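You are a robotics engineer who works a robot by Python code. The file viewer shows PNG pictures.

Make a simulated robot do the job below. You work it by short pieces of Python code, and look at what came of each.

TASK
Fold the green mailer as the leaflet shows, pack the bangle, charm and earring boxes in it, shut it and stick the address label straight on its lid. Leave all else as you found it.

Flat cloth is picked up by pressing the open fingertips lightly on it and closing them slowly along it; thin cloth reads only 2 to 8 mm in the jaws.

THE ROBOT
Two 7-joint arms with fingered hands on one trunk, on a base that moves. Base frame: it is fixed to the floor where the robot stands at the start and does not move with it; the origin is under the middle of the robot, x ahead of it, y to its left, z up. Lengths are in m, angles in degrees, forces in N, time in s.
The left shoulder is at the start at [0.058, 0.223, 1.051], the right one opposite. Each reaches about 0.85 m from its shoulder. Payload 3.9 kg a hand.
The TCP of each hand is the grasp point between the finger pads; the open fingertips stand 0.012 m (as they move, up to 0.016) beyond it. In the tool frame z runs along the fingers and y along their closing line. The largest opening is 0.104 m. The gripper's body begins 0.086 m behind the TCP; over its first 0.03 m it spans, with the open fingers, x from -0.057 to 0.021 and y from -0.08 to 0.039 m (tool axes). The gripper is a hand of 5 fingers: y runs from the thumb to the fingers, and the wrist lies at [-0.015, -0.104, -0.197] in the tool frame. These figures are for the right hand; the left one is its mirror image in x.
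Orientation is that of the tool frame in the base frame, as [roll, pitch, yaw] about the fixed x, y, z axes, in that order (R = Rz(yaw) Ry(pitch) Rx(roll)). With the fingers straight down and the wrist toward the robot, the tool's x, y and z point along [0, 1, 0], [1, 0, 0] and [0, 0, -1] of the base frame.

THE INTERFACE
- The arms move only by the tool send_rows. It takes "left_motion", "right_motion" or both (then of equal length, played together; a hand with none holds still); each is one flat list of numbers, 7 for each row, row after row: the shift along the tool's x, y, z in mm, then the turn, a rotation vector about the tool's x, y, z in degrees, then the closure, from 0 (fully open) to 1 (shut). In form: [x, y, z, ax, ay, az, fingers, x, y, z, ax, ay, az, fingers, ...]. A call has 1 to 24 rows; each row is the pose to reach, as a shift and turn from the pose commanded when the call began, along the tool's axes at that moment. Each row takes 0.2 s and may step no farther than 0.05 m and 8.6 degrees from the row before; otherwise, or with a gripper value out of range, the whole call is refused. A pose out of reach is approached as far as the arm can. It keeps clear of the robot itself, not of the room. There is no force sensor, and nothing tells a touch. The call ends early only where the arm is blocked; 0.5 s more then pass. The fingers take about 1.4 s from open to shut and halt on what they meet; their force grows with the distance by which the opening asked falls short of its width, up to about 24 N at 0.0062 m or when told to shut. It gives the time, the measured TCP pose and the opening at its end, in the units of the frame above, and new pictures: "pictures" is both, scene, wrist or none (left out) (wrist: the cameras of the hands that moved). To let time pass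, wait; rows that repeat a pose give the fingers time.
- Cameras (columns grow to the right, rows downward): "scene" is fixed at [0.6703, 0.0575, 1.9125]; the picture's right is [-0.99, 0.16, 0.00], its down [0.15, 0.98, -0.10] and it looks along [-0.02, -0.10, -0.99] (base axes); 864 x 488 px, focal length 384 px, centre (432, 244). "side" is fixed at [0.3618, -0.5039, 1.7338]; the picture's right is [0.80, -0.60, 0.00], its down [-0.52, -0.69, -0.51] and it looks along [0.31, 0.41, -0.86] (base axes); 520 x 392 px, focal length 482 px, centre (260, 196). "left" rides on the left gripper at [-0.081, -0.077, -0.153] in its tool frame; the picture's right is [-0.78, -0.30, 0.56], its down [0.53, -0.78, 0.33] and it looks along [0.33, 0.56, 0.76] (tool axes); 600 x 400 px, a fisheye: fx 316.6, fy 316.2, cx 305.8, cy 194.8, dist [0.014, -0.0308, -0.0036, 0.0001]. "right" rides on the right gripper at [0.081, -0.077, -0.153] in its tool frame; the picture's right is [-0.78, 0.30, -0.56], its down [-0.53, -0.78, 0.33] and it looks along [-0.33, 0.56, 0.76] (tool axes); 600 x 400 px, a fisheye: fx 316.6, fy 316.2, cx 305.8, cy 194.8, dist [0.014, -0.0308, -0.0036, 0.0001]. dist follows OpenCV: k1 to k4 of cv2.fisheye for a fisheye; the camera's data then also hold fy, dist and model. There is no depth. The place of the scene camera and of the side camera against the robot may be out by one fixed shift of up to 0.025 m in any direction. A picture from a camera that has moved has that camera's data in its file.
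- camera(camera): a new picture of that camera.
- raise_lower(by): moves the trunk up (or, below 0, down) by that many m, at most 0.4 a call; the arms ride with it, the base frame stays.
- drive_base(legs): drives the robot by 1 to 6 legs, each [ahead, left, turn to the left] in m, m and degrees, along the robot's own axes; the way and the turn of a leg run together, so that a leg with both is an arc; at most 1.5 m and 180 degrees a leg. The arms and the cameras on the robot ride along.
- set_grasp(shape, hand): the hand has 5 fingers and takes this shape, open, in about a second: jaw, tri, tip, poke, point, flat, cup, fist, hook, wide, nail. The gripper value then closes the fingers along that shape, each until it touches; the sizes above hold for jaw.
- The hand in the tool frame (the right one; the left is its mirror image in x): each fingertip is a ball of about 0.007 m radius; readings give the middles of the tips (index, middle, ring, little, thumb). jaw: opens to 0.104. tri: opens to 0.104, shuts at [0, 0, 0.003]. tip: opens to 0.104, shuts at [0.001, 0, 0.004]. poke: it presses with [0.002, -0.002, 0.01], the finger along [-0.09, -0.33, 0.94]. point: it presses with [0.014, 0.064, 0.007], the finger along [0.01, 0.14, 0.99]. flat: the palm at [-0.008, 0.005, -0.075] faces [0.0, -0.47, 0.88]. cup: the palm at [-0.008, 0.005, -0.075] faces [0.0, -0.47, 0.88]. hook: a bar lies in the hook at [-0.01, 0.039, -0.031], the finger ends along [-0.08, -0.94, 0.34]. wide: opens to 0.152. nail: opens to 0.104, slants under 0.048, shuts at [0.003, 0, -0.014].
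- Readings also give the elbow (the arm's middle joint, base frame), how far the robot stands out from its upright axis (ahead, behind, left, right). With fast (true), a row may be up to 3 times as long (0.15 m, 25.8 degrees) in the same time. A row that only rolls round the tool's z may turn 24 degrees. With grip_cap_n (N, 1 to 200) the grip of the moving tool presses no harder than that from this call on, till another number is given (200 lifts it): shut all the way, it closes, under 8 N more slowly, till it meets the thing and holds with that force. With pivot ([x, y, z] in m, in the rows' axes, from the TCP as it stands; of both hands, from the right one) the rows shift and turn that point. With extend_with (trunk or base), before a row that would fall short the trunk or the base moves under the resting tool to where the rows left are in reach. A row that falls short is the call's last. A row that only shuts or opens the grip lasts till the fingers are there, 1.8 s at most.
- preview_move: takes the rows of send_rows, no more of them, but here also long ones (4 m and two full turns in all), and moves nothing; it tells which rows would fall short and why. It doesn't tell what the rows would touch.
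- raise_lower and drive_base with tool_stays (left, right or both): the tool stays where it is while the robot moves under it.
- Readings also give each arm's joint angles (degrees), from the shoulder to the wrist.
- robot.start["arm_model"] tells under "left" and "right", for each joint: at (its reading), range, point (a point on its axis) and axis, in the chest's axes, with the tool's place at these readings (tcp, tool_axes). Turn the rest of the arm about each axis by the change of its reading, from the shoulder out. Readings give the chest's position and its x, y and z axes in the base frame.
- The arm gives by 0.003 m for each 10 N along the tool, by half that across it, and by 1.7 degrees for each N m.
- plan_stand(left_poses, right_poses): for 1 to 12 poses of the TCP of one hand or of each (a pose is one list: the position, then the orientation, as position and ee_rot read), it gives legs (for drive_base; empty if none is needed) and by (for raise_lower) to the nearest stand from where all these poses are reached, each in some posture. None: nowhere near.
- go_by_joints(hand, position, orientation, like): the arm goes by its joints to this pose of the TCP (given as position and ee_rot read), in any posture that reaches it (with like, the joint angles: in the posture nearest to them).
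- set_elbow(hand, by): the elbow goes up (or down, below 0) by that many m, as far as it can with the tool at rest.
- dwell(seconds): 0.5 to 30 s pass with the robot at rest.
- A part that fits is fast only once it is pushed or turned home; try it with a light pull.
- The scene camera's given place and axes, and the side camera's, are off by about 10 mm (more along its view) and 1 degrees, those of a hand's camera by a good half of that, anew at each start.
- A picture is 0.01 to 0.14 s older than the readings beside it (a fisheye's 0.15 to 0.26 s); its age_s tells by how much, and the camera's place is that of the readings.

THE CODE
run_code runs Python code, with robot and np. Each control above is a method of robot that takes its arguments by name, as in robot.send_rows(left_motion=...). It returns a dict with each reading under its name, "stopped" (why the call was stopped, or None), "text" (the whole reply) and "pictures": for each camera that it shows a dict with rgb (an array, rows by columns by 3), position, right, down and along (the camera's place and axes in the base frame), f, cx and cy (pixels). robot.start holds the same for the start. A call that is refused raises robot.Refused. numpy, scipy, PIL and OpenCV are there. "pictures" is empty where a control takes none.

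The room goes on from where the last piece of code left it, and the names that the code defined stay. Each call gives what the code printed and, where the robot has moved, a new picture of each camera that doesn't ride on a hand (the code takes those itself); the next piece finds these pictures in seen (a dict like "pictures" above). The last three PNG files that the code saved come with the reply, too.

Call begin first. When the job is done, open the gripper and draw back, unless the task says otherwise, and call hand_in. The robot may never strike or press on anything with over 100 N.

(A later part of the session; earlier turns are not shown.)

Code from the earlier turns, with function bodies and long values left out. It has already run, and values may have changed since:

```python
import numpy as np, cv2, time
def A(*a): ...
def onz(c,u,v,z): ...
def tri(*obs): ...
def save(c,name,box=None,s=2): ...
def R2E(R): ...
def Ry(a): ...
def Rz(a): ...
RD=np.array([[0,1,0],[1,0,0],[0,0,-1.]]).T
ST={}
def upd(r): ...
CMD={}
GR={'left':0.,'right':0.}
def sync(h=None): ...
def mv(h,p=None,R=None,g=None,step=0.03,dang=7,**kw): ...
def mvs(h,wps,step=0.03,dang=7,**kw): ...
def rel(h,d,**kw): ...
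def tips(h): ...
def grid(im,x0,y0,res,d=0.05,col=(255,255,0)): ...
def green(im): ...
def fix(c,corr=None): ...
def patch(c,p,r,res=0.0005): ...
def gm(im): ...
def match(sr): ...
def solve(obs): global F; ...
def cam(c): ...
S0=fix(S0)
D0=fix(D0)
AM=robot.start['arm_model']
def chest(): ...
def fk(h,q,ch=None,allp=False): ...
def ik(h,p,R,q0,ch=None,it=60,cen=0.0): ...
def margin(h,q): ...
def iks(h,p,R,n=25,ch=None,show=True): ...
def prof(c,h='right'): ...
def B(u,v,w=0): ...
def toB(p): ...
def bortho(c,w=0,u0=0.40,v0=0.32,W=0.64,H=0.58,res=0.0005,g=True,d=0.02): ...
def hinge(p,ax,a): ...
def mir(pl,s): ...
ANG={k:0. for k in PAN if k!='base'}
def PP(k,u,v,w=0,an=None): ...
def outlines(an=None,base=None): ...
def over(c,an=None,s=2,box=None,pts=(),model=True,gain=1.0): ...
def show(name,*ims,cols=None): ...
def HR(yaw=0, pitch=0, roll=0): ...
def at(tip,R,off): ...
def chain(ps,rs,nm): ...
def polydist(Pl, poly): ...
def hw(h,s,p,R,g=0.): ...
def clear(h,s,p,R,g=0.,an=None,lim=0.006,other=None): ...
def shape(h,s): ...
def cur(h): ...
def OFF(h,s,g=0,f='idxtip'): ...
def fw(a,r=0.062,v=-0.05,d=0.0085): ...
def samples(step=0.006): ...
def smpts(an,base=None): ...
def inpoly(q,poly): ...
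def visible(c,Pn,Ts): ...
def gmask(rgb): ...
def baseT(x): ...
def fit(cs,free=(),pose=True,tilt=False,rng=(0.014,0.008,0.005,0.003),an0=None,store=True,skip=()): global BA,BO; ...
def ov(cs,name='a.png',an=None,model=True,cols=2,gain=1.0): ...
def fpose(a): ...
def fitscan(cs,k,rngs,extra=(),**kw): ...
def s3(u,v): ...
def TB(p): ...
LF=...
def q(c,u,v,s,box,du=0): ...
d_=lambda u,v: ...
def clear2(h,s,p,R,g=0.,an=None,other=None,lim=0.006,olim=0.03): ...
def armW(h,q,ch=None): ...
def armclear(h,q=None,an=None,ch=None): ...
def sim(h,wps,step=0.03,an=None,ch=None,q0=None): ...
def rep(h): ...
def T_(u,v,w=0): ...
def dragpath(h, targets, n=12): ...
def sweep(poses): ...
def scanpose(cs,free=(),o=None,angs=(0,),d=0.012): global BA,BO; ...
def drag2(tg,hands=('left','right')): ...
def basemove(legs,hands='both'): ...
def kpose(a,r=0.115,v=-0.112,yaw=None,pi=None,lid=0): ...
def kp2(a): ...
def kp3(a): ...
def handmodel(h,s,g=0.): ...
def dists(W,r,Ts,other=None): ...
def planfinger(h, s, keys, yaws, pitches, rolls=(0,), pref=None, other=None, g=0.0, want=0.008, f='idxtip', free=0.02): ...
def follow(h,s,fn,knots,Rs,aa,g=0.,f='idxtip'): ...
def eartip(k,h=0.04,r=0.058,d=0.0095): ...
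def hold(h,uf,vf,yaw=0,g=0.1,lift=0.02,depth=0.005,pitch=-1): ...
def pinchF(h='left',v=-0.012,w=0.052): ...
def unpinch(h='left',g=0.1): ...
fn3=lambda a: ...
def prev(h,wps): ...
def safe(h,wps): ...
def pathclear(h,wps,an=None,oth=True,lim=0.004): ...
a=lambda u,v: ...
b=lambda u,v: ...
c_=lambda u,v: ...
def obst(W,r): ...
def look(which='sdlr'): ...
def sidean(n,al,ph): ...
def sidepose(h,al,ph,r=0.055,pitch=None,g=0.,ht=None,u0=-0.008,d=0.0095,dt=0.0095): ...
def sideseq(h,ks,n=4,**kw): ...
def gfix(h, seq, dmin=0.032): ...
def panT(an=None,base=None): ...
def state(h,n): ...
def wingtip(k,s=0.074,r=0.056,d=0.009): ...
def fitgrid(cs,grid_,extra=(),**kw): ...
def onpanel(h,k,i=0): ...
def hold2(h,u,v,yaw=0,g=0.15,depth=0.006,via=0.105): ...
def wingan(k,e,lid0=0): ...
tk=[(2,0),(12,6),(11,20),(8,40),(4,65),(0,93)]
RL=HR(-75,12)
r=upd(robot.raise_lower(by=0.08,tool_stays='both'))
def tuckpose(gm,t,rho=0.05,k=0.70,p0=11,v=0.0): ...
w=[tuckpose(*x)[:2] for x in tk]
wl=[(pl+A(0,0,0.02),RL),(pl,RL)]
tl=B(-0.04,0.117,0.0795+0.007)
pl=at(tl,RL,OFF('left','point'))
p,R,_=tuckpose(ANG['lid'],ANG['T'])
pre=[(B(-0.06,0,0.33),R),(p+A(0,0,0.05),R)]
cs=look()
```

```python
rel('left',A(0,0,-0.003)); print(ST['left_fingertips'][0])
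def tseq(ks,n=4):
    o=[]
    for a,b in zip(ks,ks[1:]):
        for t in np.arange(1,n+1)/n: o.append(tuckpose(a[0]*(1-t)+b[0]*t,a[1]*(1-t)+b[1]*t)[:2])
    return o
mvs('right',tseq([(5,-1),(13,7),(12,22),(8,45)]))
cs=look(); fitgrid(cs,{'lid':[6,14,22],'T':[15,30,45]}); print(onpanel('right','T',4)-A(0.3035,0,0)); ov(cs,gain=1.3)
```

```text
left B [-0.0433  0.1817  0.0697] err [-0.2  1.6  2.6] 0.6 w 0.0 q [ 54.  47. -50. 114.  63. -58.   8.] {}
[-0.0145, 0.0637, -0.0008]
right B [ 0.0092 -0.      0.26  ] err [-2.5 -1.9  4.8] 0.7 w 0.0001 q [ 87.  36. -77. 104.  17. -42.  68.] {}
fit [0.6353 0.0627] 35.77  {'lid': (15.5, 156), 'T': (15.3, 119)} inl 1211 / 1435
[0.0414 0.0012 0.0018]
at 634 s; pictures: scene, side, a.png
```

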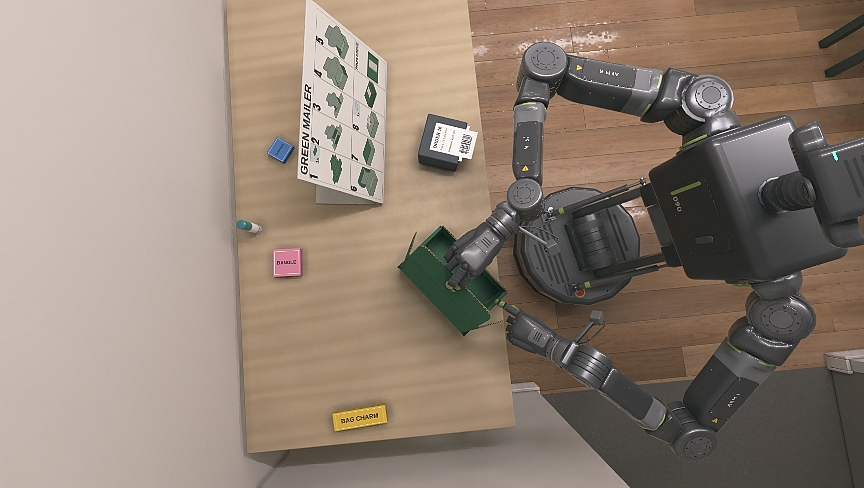

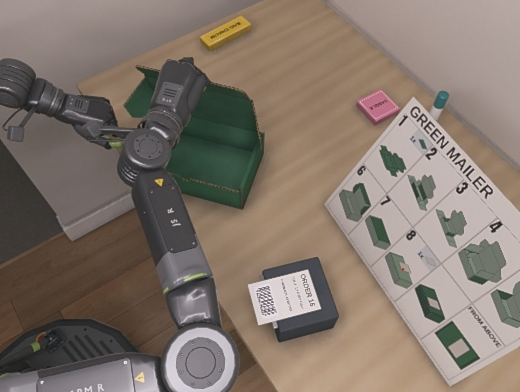

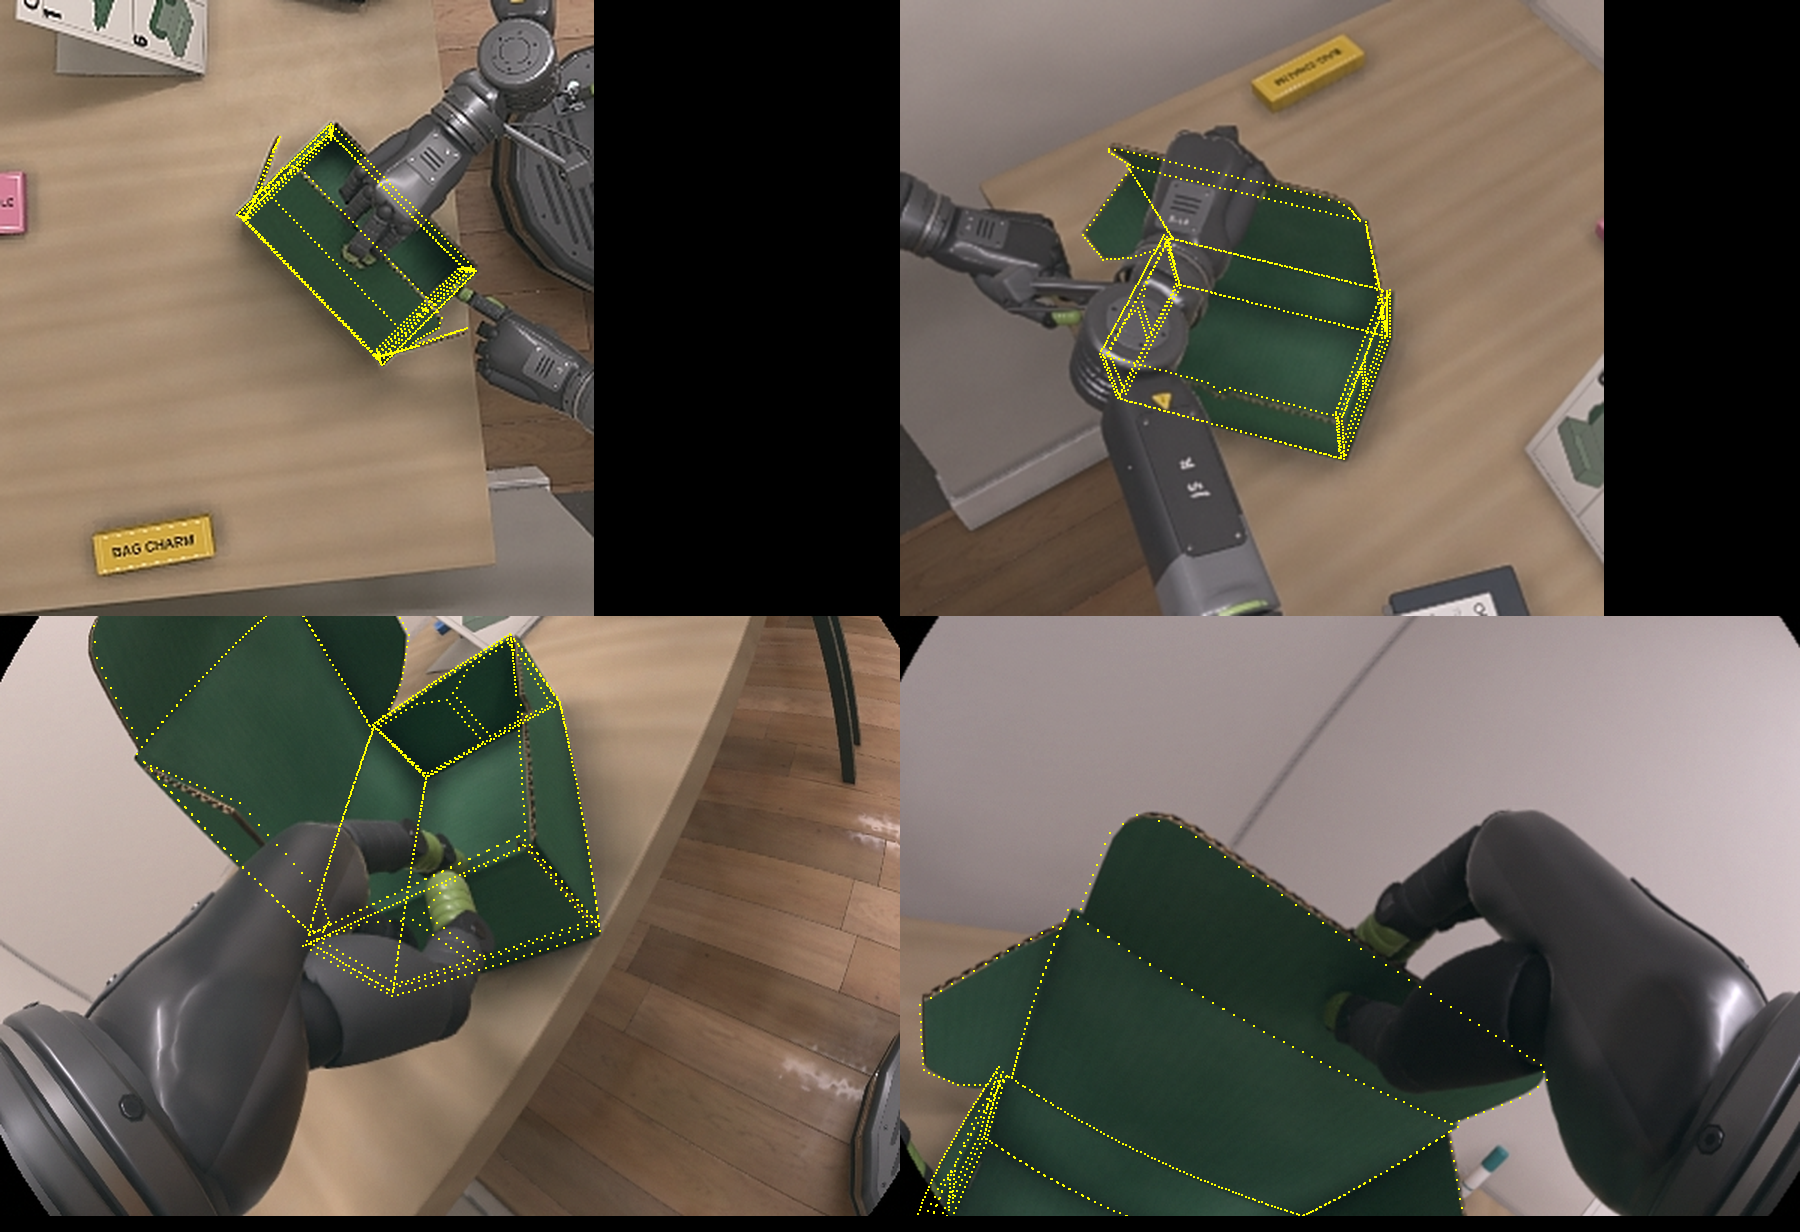

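```python
def tp2(gm,t,pi,rho=0.0445):
    return PP('T',0.3035+rho,0,-0.0012,{'lid':gm,'T':t}),HR(0,pi)
def tseq2(ks,n=4):
    o=[]
    for a,b in zip(ks,ks[1:]):
        for t in np.arange(1,n+1)/n: o.append(tp2(*(A(a)*(1-t)+A(b)*t)))
    return o
print(toB(tp2(15.5,15,47)[0]),toB(tp2(12,35,66)[0]))
w=tseq2([(14,25,47),(12,35,64),(8,50,76)]); sim('right',w); safe('right',w)
mvs('right',w)
cs=look(); fitgrid(cs,{'lid':[6,14],'T':[25,38,50]}); print(onpanel('right','T',4)-A(0.3035,0,0),ST['right_fingertips']); ov(cs[2:],gain=1.3)
```

```text
[0.0108 0.     0.2591] [0.0096 0.     0.2535]
sim right err 0.0001 margin 38 {} q [ 53.  28. -53. 101. -49. -27.  95.] elbow [ 0.3371 -0.3209  0.9522]
right B [ 0.0128 -0.0004  0.2509] err [-1.2 -1.4  2.1] 0.4 w 0.0001 q [ 54.  29. -54. 102. -48. -27.  96.] {}
fit [0.6378 0.0656] 37.44  {'lid': (10.3, 159), 'T': (49.6, 160)} inl 1172 / 1473
[ 0.0427  0.0015 -0.0008] [[0.0131, 0.0051, 0.0038], [-0.0088, 0.006, 0.0041], [-0.025, -0.0033, -0.0659], [-0.0374, -0.0059, -0.0715], [0.0028, -0.0054, 0.0014]]
at 636 s; pictures: scene, side, a.png
```

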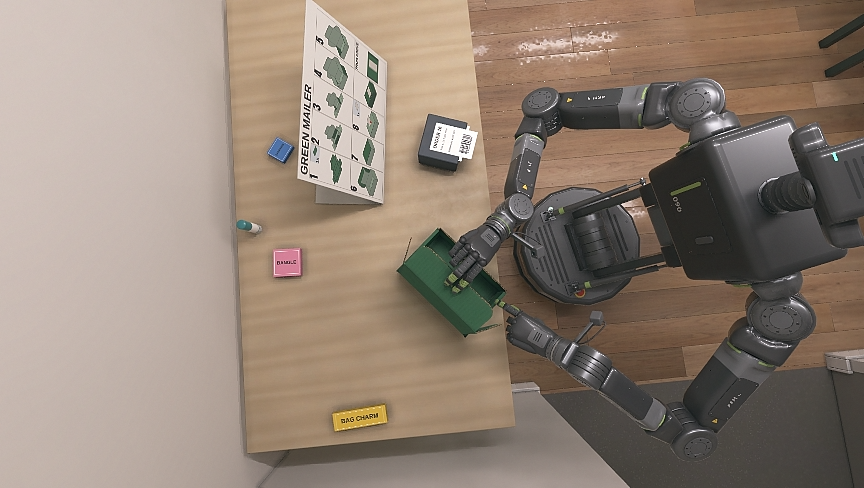

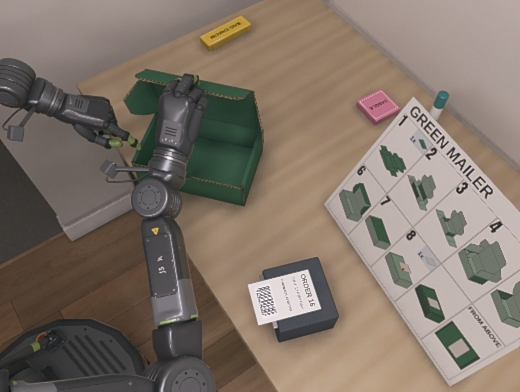

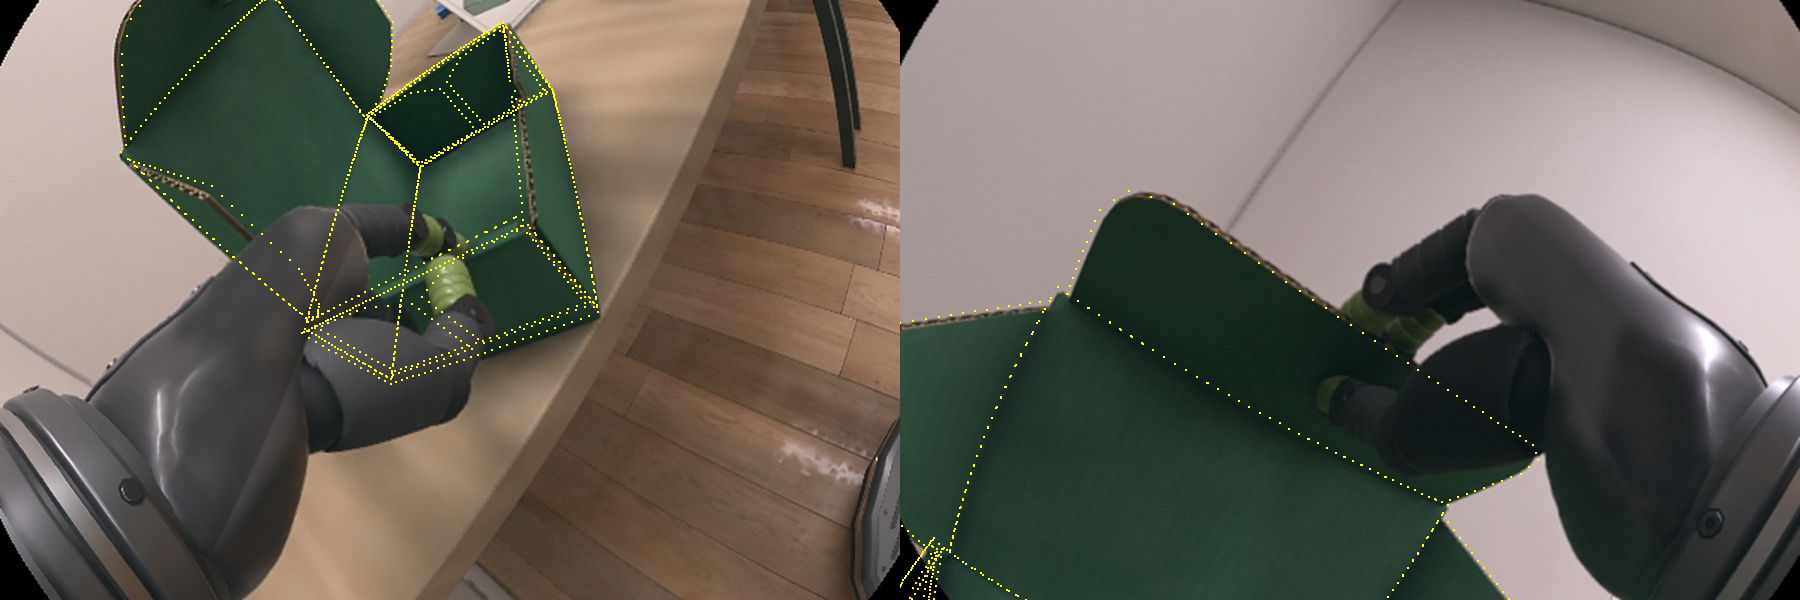

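```python
w=tseq2([(8,50,76),(4,72,84),(0,96,90)],n=5); sim('right',w); safe('right',w)
mvs('right',w)
cs=look(); fitgrid(cs,{'lid':[-2,4],'T':[85,96]}); print(onpanel('right','T',4)-A(0.3035,0,0))
mvs('right',tseq2([(0,96,90),(1,75,80),(2,60,66)],n=4),quiet=True)
mv('right',g=0.6,quiet=True)
p,R=CMD['right']; mv('right',p-R[:,2]*0.06,R,step=0.01)
cs=look(); fitgrid(cs,{'lid':[-2,4],'T':[48,60]}); ov(cs[:2])
```

```text
sim right err 0.0002 margin 25 {} q [  48.   21.  -51.   85. -108.  -31.  147.] elbow [ 0.3244 -0.283   0.9221]
right B [ 0.0258 -0.0001  0.2257] err [-2.1 -1.7  3.3] 0.5 w 0.0001 q [  48.   21.  -51.   86. -108.  -31.  146.] {}
fit [0.6379 0.066 ] 37.64  {'lid': (0.9, 162), 'T': (94.8, 207)} inl 1339 / 1617
[ 0.0427 -0.0005  0.0028]
right B [-0.0274 -0.0008  0.2712] err [-0.4 -1.3 -1. ] 0.1 w 0.0422 q [ 67.  40. -63. 113. -17. -36.  82.] {}
fit [0.6378 0.066 ] 37.64  {'lid': (1.8, 185), 'T': (62.0, 190)} inl 1282 / 1557
at 645 s; pictures: scene, side, a.png
```

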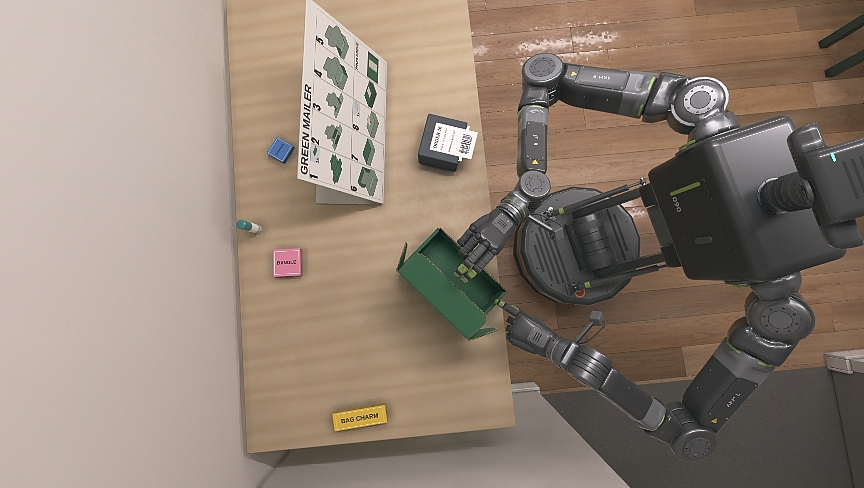

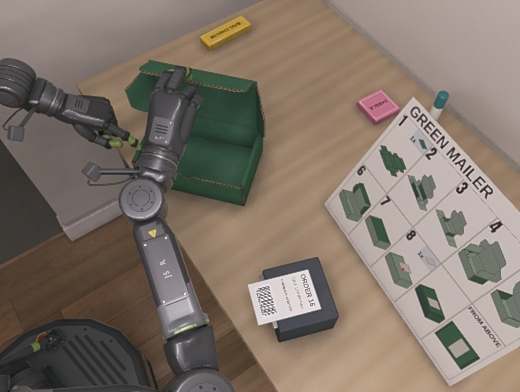

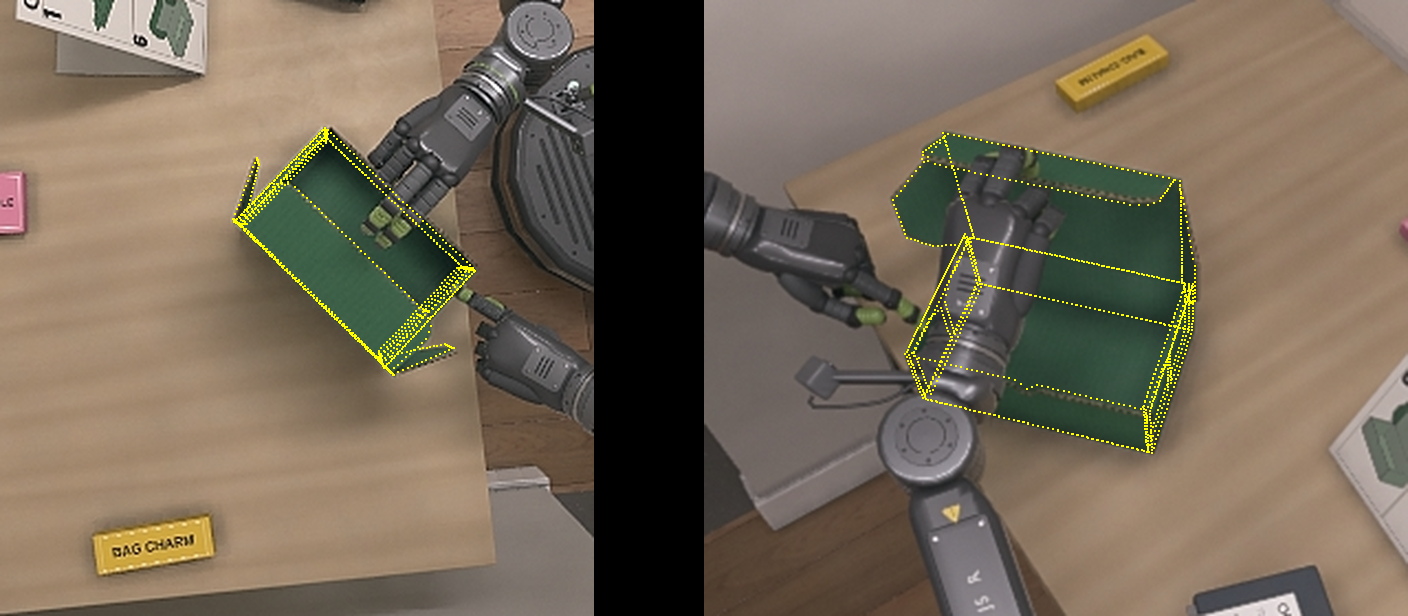

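```python
rel('left',A(0,0,0.03),quiet=True); mv('left',B(-0.07,0.22,0.14),HR(-70,15),quiet=True)
w=[(B(-0.15,-0.05,0.26),HR(0,35)),(T_(-0.15,-0.33,0.24),Rz(30)@Ry(-10)@RD)]
print(pathclear('right',w)); mvs('right',w); shape('right','jaw'); shape('left','jaw')
cs=look()
show('a.png',over(S0,s=8,box=(262,238,312,288),model=False),over(D0,s=7,box=(350,78,407,135),model=False),over(S0,s=8,box=(255,125,305,175),model=False),over(S0,s=6,box=(326,385,393,450),model=False),over(D0,s=6,box=(193,0,260,66),model=False),over(cs[3],s=1,model=False,box=(100,0,500,400)),cols=3)
```

```text
{}
right B [-0.2858 -0.0799  0.2384] err [-2.   1.8 -1.6] 0.1 w 0.0423 q [108.  76. -77. 133.  82. -70.  40.] {}
at 653 s; pictures: scene, side, a.png
```

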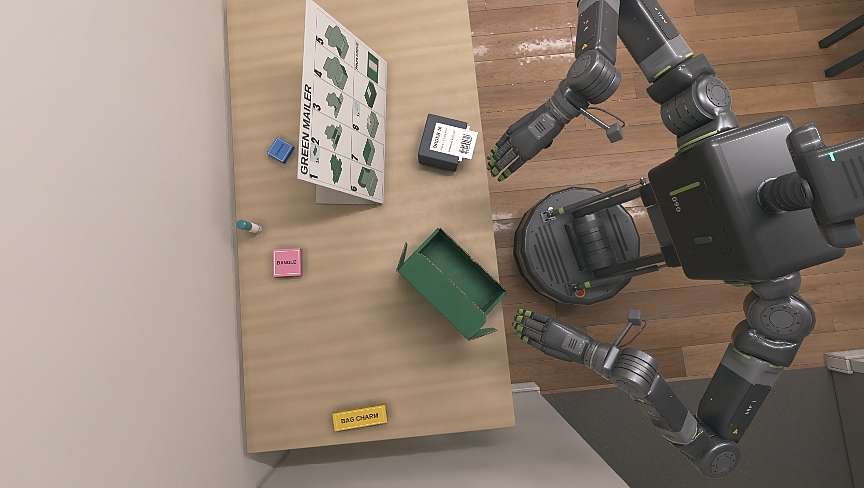

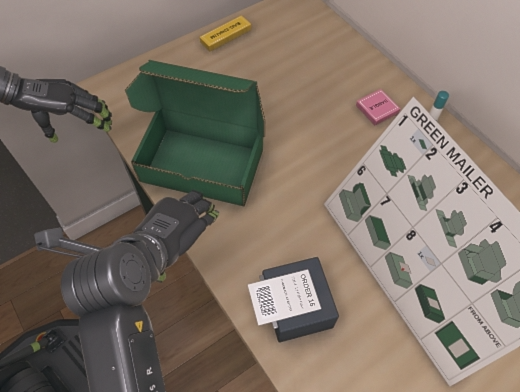

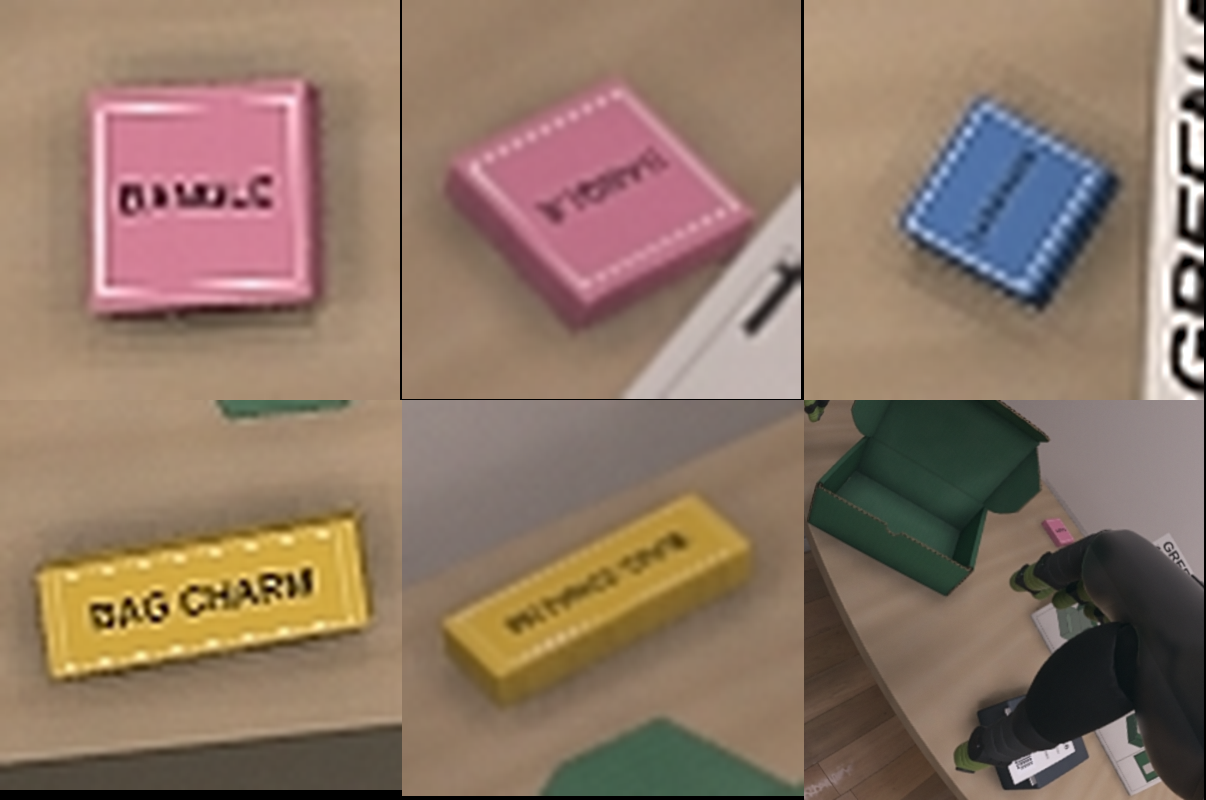

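```python
import inspect
cs=look('sd')
print(type(cs),[c['name'] for c in cs])
save(cs[0],'a.png',None,2); save(cs[1],'b.png',None,2.5)
for n,s_,d_ in [('bangle',[(273.0,249.3),(300.6,248.1),(300.8,275.3),(273.3,276.6)],[(357.0,100.7),(380.7,88.7),(400,108.7),(375.5,121.5)]),
   ('charm',[(332.3,412.8),(385,404),(387.7,422.3),(334.7,431.3)],[(200.3,37),(241.7,15.3),(251.3,24),(209.7,46)])]:
    for a in s_:
        best=min([(max(tri((S0,*a),(D0,*b))[1]),b) for b in d_])
        print(n,a,[(tri((S0,*a),(D0,*b))[0].round(4),tri((S0,*a),(D0,*b))[1]) for b in d_ if max(tri((S0,*a),(D0,*b))[1])<0.005])
print(ST['text'])
```

```text
<class 'list'> ['scene', 'side']
bangle (273.0, 249.3) [(array([ 1.107 , -0.0941,  0.8556]), [0.0004, 0.0004])]
bangle (300.6, 248.1) [(array([ 1.0318, -0.0864,  0.8549]), [0.0009, 0.0009])]
bangle (300.8, 275.3) [(array([ 1.0403, -0.0123,  0.8556]), [0.0016, 0.0016])]
bangle (273.3, 276.6) [(array([ 1.1146, -0.0195,  0.8561]), [0.0009, 0.0009])]
charm (332.3, 412.8) [(array([0.9973, 0.3599, 0.86  ]), [0.0008, 0.0008])]
charm (385, 404) [(array([0.8576, 0.3572, 0.8607]), [0.002, 0.002])]
charm (387.7, 422.3) [(array([0.8583, 0.405 , 0.8567]), [0.0029, 0.0029])]
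charm (334.7, 431.3) [(array([0.9986, 0.4078, 0.8568]), [0.0019, 0.0019])]
clock: 655.5
left_position: [0.4483, 0.1968, 0.9819]
left_ee_rot: [165.2, -0.4, 57.8]
left_width: 0.0959
left_shape: jaw
left_fingertips: [[-0.0062, 0.0581, 0.0029], [0.0109, 0.0583, 0.0039], [0.0269, 0.0591, 0.0016], [0.043, 0.0558, -0.0191], [-0.0002, -0.0598, 0.0014]]
left_joint angles: [57.7, 54.2, -43.8, 127.5, 63.0, -65.6, 22.1]
left_elbow: [0.1509, 0.5046, 1.0242]
right_position: [0.4603, -0.1719, 1.0804]
right_ee_rot: [170.1, 0.0, 120.0]
right_width: 0.1031
right_shape: jaw
right_fingertips: [[0.0059, 0.0535, 0.0043], [-0.0101, 0.0593, 0.0041], [-0.0283, 0.0597, 0.0008], [-0.042, 0.0534, -0.0173], [0.0005, -0.0604, 0.0018]]
right_joint angles: [108.4, 76.5, -77.3, 132.6, 82.1, -69.4, 39.5]
right_elbow: [0.2265, -0.5126, 1.1624]
trunk travel left (down, up): [-0.253, 0.138]
robot x, y, heading: [0.0241, 0.0009, 8.9]
stands out: [0.526, 0.393, 0.557, 0.606]
chest position: [0.0139, -0.0031, 1.1367]
chest axes: [[0.9857, 0.1527, -0.0718], [-0.153, 0.9882, 0.0004], [0.071, 0.0106, 0.9974]]
at 656 s; pictures: scene, side, a.png, b.png
```

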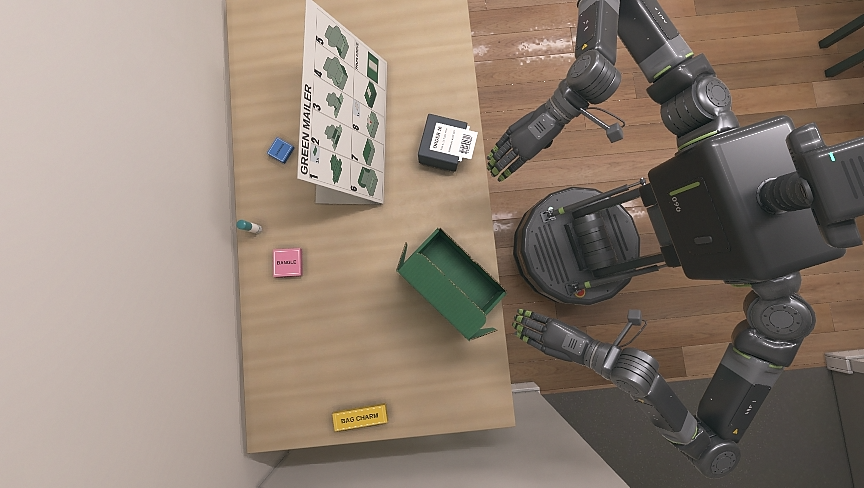

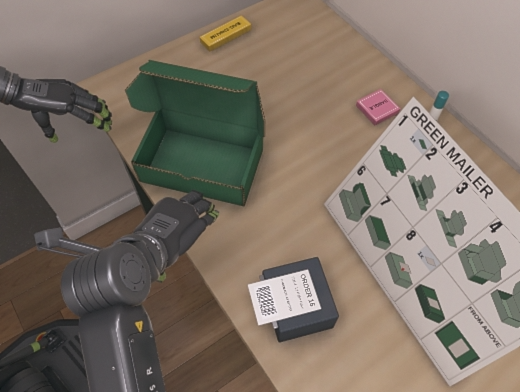

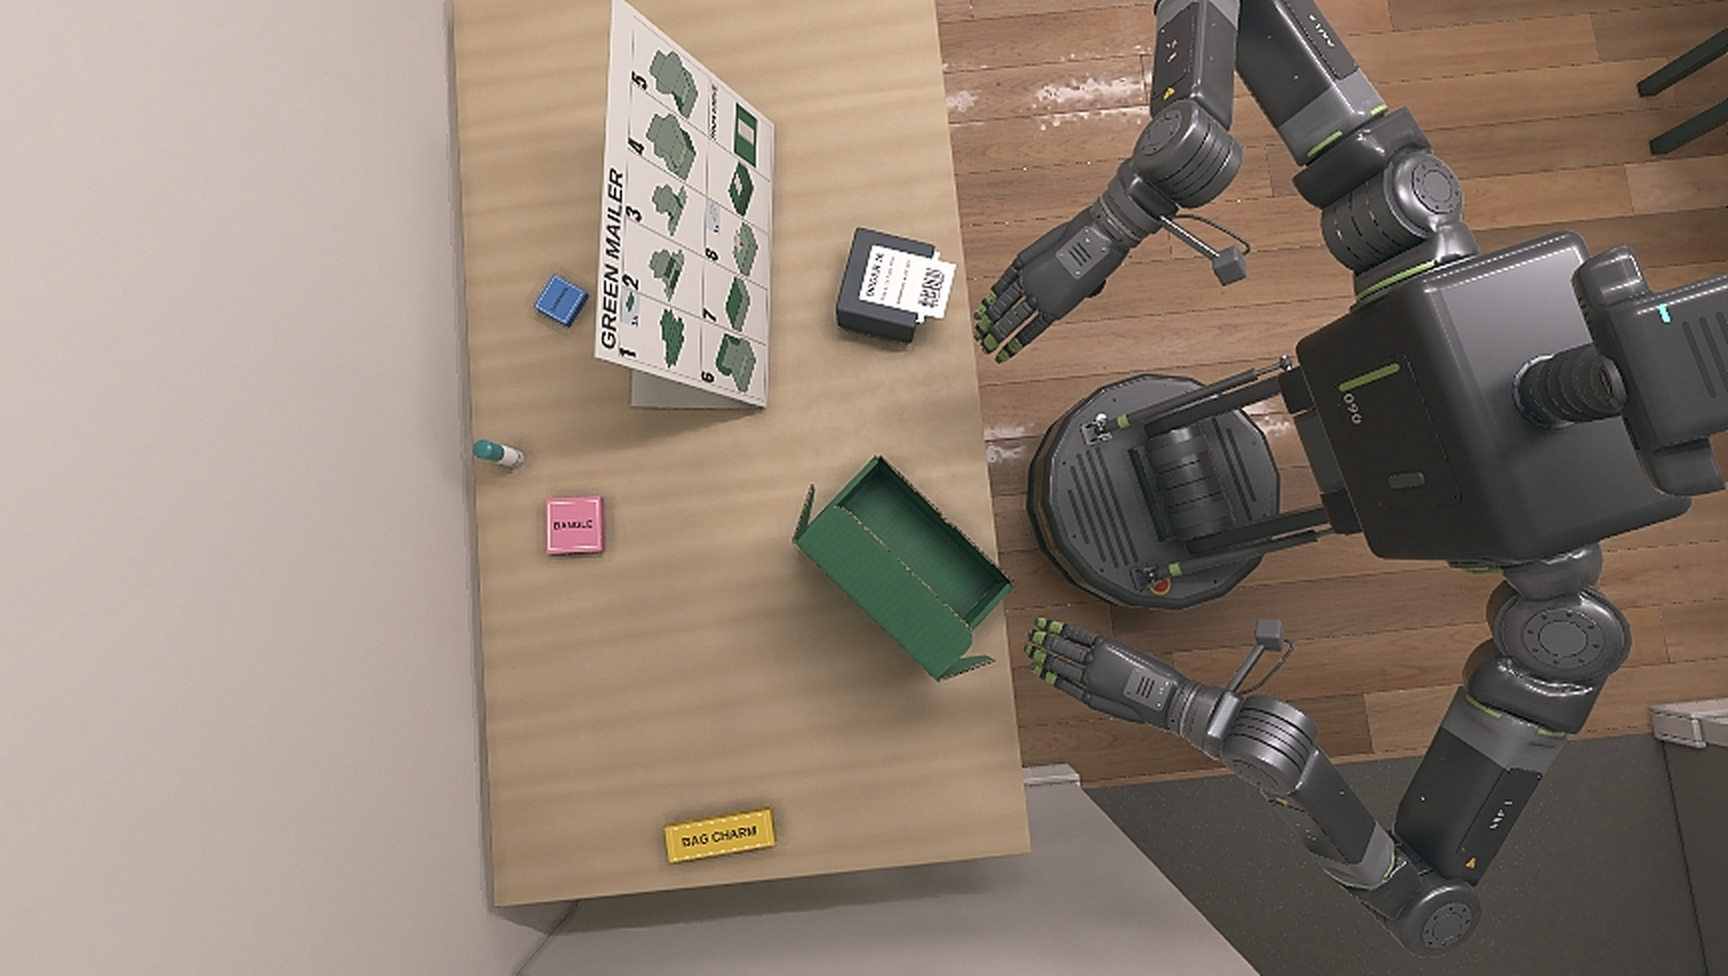

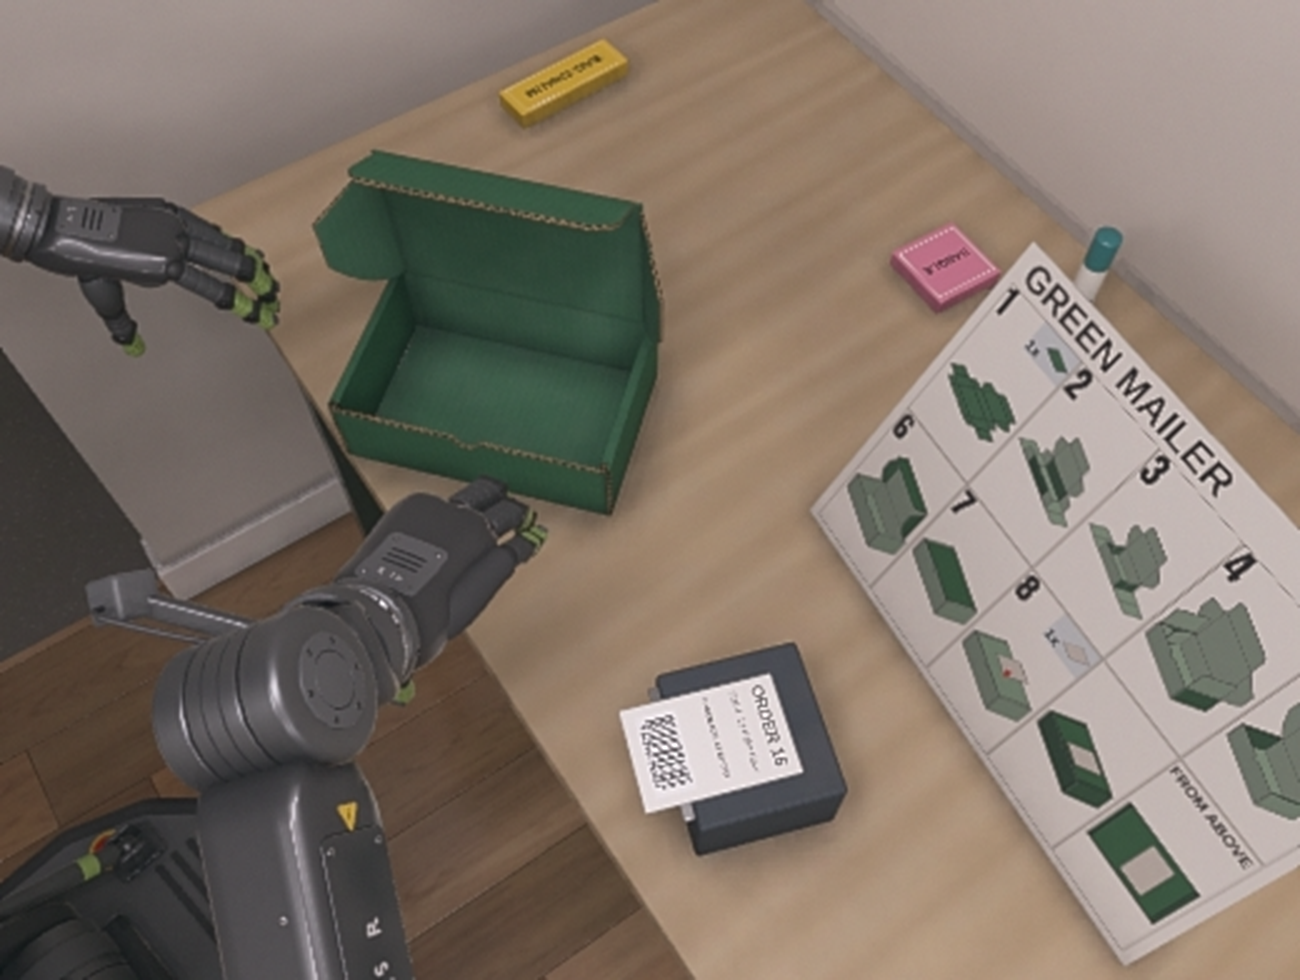

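```python
E=[onz(S0,*p,0.858) for p in [(277.3,136.9),(293.3,146),(282.6,162.5),(267.3,153)]]
print(np.array(E),np.mean(E,0),[np.linalg.norm(E[i]-E[i-1]).round(4) for i in range(4)],[np.degrees(np.arctan2(*(E[i]-E[i-1])[1::-1])).round(1) for i in range(4)])
EC=np.mean(E,0)
print({k:robot.start[k] for k in robot.start if k not in('pictures','arm_model','text')})
print(AM['left'])
print(LF)
for h in('left','right'):
  for yaw in(-40,50):
    R=Rz(yaw)@RD
    r=robot.plan_stand(**{h+'_poses':[[float(x) for x in list(A(EC[0],EC[1],0.855))+list(R2E(R))]]})
    print(h,yaw,{k:r[k] for k in r if k in('legs','by')}, r['text'][:300].split('\n')[0])
```

```text
[[ 1.0591 -0.4098  0.858 ]
 [ 1.0172 -0.3766  0.858 ]
 [ 1.0524 -0.3335  0.858 ]
 [ 1.0922 -0.3674  0.858 ]] [ 1.0552 -0.3718  0.858 ] [np.float64(0.0538), np.float64(0.0536), np.float64(0.0557), np.float64(0.0523)] [np.float64(-128.0), np.float64(141.6), np.float64(50.7), np.float64(-40.4)]
{'stopped': None, 'clock': 0.0, 'left_position': [0.6017, 0.1701, 1.1038], 'left_ee_rot': [-179.9, -0.1, 90.1], 'left_width': 0.1035, 'left_shape': 'jaw', 'left_fingertips': [[-0.0061, 0.0587, 0.0034], [0.0107, 0.0588, 0.0047], [0.0277, 0.0602, 0.0002], [0.0431, 0.057, -0.0192], [-0.0007, -0.0585, 0.0016]], 'left_joint angles': [98.9, 19.7, -35.0, 80.5, 43.5, -115.3, 31.9], 'left_elbow': [0.367, 0.3239, 1.0645], 'right_position': [0.4239, -0.2714, 1.0304], 'right_ee_rot': [180.0, 0.0, 90.0], 'right_width': 0.1035, 'right_shape': 'jaw', 'right_fingertips': [[0.0061, 0.0586, 0.0033], [-0.0107, 0.0594, 0.0037], [-0.0282, 0.0587, -0.0005], [-0.0433, 0.0572, -0.0189], [0.0002, -0.0587, 0.002]], 'right_joint angles': [4.3, 124.6, 28.4, 126.1, 100.7, -60.6, 53.8], 'right_elbow': [0.0947, -0.4856, 1.2414], 'trunk travel left (down, up)': [-0.175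, 0.216], 'robot x, y, heading': [0.0058, -0.0029, -0.1], 'stands out': [0.678, 0.424, 0.399, 0.568], 'chest position': [0.0194, -0.0005, 1.0566], 'chest axes': [[0.9858, 0.0001, -0.1682], [0.0, 1.0, 0.0008], [0.1682, -0.0008, 0.9858]]}
{'at': [98.86, 19.69, -35.0, 80.52, 43.5, -115.28, 31.85], 'range': [[-66.0, 170.0], [-23.0, 147.0], [-147.0, 147.0], [2.0, 144.0], [-164.0, 164.0], [-115.0, 115.0], [-172.0, 172.0]], 'point': [[0.0381, 0.1544, 0.0003], [0.0382, 0.2239, 0.0002], [0.1296, 0.257, 0.0146], [0.3441, 0.3235, 0.0649], [0.3831, 0.2858, 0.1475], [0.4275, 0.1878, 0.3228], [0.4675, 0.1877, 0.2851]], 'axis': [[-0.0001, -1.0, 0.0008], [-0.1556, 0.0008, 0.9878], [-0.9301, -0.337, -0.1462], [0.3618, -0.7717, -0.5231], [-0.2157, 0.4766, -0.8523], [-0.3618, -0.8497, -0.3836], [-0.728, 0.0005, 0.6856]], 'slides': [False, False, False, False, False, False, False], 'tcp': [0.5637, 0.1726, 0.146], 'tool_axes': [[0.0001, 1.0, -0.0007], [0.9856, 0.0, 0.1688], [0.1688, -0.0007, -0.9856]]}
{'bl': (array([ 0.7916, -0.1795,  0.842 ]), [0.0005, 0.0039, 0.0016, 0.0013, 0.0023]), 'tl': (array([ 0.9402, -0.2036,  1.102 ]), [0.0025, 0.0025]), 'br': (array([ 0.7206, -0.5911,  0.849 ]), [0.0013, 0.0013, 0.0016]), 'back': (array([ 0.9785, -0.2098,  0.8412]), [0.0001, 0.0001])}
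left -40 {'legs': [[0.3, -0.45, 0.0], [0.0, 0.0, -30.0]], 'by': 0.0} legs: [[0.3, -0.45, 0.0], [0.0, 0.0, -30.0]]
left 50 {'legs': [[0.225, -0.45, 0.0], [0.0, 0.0, -60.0]], 'by': 0.0} legs: [[0.225, -0.45, 0.0], [0.0, 0.0, -60.0]]
right -40 {'legs': [[0.375, -0.15, 0.0]], 'by': 0.0} legs: [[0.375, -0.15, 0.0]]
right 50 {'legs': [[0.3, -0.225, 0.0], [0.0, 0.0, 30.0]], 'by': 0.0} legs: [[0.3, -0.225, 0.0], [0.0, 0.0, 30.0]]
at 658 s; pictures: scene, side
```

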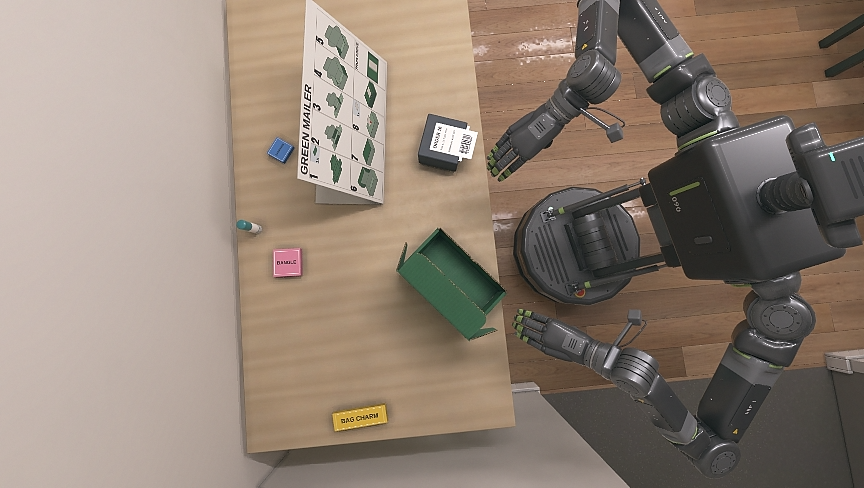

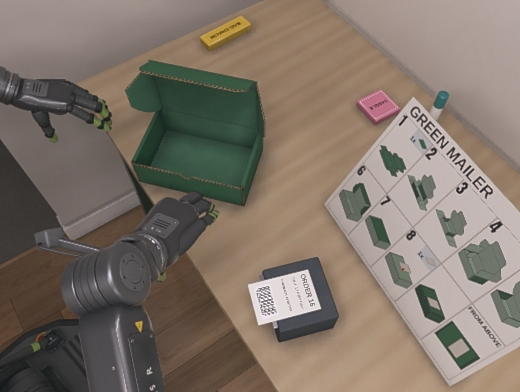

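```python
def standxy(legs):
    x,y,a=ST['robot x, y, heading']
    for l in legs:
        d=Rz(a+l[2]/2)@A(l[0],l[1],0); x+=d[0]; y+=d[1]; a+=l[2]
    return round(x,3),round(y,3),round(a,1)
for X in(1.0,1.1,1.15,1.2,1.3,1.4):
  for z in (0.855,):
    r=robot.plan_stand(right_poses=[[X,-0.2,z]+[float(x) for x in R2E(RD)]])
    print(X,r.get('legs'),r.get('by'),standxy(r['legs']) if r.get('legs') else None)
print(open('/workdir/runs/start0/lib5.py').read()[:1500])
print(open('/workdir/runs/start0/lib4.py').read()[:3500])
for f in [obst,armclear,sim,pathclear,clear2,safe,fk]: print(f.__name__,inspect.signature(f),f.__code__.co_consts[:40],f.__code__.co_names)
```

```text
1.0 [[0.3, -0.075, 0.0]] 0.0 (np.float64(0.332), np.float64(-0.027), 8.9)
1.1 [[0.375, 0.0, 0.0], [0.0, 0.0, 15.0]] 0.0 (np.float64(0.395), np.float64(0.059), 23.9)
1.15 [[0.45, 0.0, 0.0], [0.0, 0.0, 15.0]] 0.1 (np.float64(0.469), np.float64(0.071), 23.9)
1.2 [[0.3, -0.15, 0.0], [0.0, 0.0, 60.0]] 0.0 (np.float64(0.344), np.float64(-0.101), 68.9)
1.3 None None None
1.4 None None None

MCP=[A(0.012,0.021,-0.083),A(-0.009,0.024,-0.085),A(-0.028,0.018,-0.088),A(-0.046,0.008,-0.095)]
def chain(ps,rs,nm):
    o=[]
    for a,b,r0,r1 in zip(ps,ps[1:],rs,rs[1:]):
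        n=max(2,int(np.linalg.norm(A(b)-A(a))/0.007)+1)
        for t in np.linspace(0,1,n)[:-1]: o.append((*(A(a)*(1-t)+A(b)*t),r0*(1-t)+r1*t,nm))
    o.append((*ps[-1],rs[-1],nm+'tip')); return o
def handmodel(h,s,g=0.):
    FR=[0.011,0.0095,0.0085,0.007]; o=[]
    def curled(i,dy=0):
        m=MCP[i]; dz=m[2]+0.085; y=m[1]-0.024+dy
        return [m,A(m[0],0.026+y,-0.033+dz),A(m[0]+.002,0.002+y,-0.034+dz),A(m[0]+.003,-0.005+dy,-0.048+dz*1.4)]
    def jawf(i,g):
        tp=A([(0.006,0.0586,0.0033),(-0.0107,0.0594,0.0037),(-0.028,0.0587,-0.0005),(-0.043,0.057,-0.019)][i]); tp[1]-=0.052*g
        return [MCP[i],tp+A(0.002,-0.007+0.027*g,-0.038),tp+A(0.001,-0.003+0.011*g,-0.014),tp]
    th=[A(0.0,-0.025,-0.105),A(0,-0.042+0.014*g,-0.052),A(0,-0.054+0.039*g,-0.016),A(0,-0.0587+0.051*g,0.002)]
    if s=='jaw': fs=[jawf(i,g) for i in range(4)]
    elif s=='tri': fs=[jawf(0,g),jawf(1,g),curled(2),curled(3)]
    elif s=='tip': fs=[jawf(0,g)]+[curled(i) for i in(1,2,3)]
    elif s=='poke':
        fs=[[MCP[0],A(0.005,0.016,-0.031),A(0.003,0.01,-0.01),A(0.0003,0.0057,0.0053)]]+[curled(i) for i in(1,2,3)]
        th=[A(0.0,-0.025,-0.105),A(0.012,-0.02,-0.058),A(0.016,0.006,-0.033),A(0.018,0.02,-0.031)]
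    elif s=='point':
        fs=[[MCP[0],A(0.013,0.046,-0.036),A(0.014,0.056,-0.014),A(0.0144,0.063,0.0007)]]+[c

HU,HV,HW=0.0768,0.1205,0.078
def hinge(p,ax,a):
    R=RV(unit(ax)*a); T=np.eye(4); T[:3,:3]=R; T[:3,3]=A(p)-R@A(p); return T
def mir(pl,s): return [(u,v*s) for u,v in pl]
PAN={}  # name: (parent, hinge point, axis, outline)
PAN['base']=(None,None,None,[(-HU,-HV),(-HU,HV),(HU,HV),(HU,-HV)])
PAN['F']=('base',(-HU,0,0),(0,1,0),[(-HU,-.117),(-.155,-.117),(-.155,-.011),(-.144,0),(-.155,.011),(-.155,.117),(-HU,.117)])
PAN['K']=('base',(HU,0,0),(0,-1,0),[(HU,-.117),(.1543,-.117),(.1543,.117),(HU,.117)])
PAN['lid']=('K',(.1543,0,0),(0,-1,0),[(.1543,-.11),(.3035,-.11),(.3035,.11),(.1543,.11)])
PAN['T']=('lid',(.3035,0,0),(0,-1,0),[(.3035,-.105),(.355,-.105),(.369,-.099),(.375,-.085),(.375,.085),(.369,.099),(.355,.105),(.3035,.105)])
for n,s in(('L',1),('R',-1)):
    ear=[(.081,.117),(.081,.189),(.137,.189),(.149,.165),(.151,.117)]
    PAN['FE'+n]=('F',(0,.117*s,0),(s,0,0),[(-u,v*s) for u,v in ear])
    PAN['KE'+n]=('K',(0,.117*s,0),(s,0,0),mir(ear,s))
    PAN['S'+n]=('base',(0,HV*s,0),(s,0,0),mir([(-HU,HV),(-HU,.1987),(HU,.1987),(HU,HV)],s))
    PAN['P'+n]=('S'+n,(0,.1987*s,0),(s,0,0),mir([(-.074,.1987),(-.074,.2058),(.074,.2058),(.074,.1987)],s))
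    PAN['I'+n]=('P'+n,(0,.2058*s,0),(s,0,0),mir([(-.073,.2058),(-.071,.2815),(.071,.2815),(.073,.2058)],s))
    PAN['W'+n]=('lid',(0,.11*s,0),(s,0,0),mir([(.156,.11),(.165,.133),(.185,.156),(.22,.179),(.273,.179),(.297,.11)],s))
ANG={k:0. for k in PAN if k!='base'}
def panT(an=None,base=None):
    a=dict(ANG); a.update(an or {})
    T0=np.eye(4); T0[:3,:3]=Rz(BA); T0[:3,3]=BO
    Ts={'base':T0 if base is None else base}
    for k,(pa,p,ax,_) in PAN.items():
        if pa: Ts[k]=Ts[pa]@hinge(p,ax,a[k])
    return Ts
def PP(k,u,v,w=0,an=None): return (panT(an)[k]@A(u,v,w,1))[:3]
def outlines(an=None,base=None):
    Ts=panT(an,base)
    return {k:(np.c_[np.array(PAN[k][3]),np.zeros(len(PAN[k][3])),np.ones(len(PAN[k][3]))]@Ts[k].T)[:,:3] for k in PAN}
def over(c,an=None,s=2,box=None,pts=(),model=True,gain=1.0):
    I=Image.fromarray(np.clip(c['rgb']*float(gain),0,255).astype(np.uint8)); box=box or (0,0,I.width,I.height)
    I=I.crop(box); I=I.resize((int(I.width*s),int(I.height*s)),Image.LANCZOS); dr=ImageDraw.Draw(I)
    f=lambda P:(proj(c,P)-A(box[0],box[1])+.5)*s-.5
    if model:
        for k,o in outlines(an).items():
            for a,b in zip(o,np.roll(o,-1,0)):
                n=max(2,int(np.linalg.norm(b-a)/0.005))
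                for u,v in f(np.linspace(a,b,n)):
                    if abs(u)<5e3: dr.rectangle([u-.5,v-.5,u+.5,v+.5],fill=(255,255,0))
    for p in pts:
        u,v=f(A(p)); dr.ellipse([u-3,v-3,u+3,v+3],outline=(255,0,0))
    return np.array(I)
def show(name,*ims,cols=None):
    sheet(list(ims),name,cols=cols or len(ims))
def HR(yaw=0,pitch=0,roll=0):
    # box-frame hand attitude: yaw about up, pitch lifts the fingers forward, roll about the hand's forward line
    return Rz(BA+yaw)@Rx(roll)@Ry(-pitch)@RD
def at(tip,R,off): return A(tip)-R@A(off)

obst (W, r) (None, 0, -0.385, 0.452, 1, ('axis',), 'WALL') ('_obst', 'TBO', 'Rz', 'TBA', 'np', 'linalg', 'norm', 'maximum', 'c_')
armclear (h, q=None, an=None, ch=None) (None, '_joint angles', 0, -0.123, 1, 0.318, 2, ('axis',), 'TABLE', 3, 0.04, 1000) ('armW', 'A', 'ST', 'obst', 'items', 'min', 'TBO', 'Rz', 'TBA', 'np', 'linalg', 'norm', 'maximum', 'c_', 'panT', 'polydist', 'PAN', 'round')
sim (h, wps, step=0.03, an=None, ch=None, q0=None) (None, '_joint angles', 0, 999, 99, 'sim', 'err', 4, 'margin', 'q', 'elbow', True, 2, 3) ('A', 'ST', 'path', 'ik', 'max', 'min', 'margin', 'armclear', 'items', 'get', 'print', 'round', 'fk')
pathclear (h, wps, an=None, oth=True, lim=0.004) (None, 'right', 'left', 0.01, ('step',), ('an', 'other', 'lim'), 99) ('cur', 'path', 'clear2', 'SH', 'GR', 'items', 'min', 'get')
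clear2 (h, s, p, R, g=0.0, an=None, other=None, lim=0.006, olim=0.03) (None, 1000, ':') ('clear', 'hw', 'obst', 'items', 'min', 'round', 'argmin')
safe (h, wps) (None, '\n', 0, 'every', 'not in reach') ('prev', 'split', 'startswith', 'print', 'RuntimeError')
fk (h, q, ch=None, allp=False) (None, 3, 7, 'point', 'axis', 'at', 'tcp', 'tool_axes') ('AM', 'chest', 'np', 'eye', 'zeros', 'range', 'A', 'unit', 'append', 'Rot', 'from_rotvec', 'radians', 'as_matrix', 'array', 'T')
at 660 s; pictures: scene, side
```

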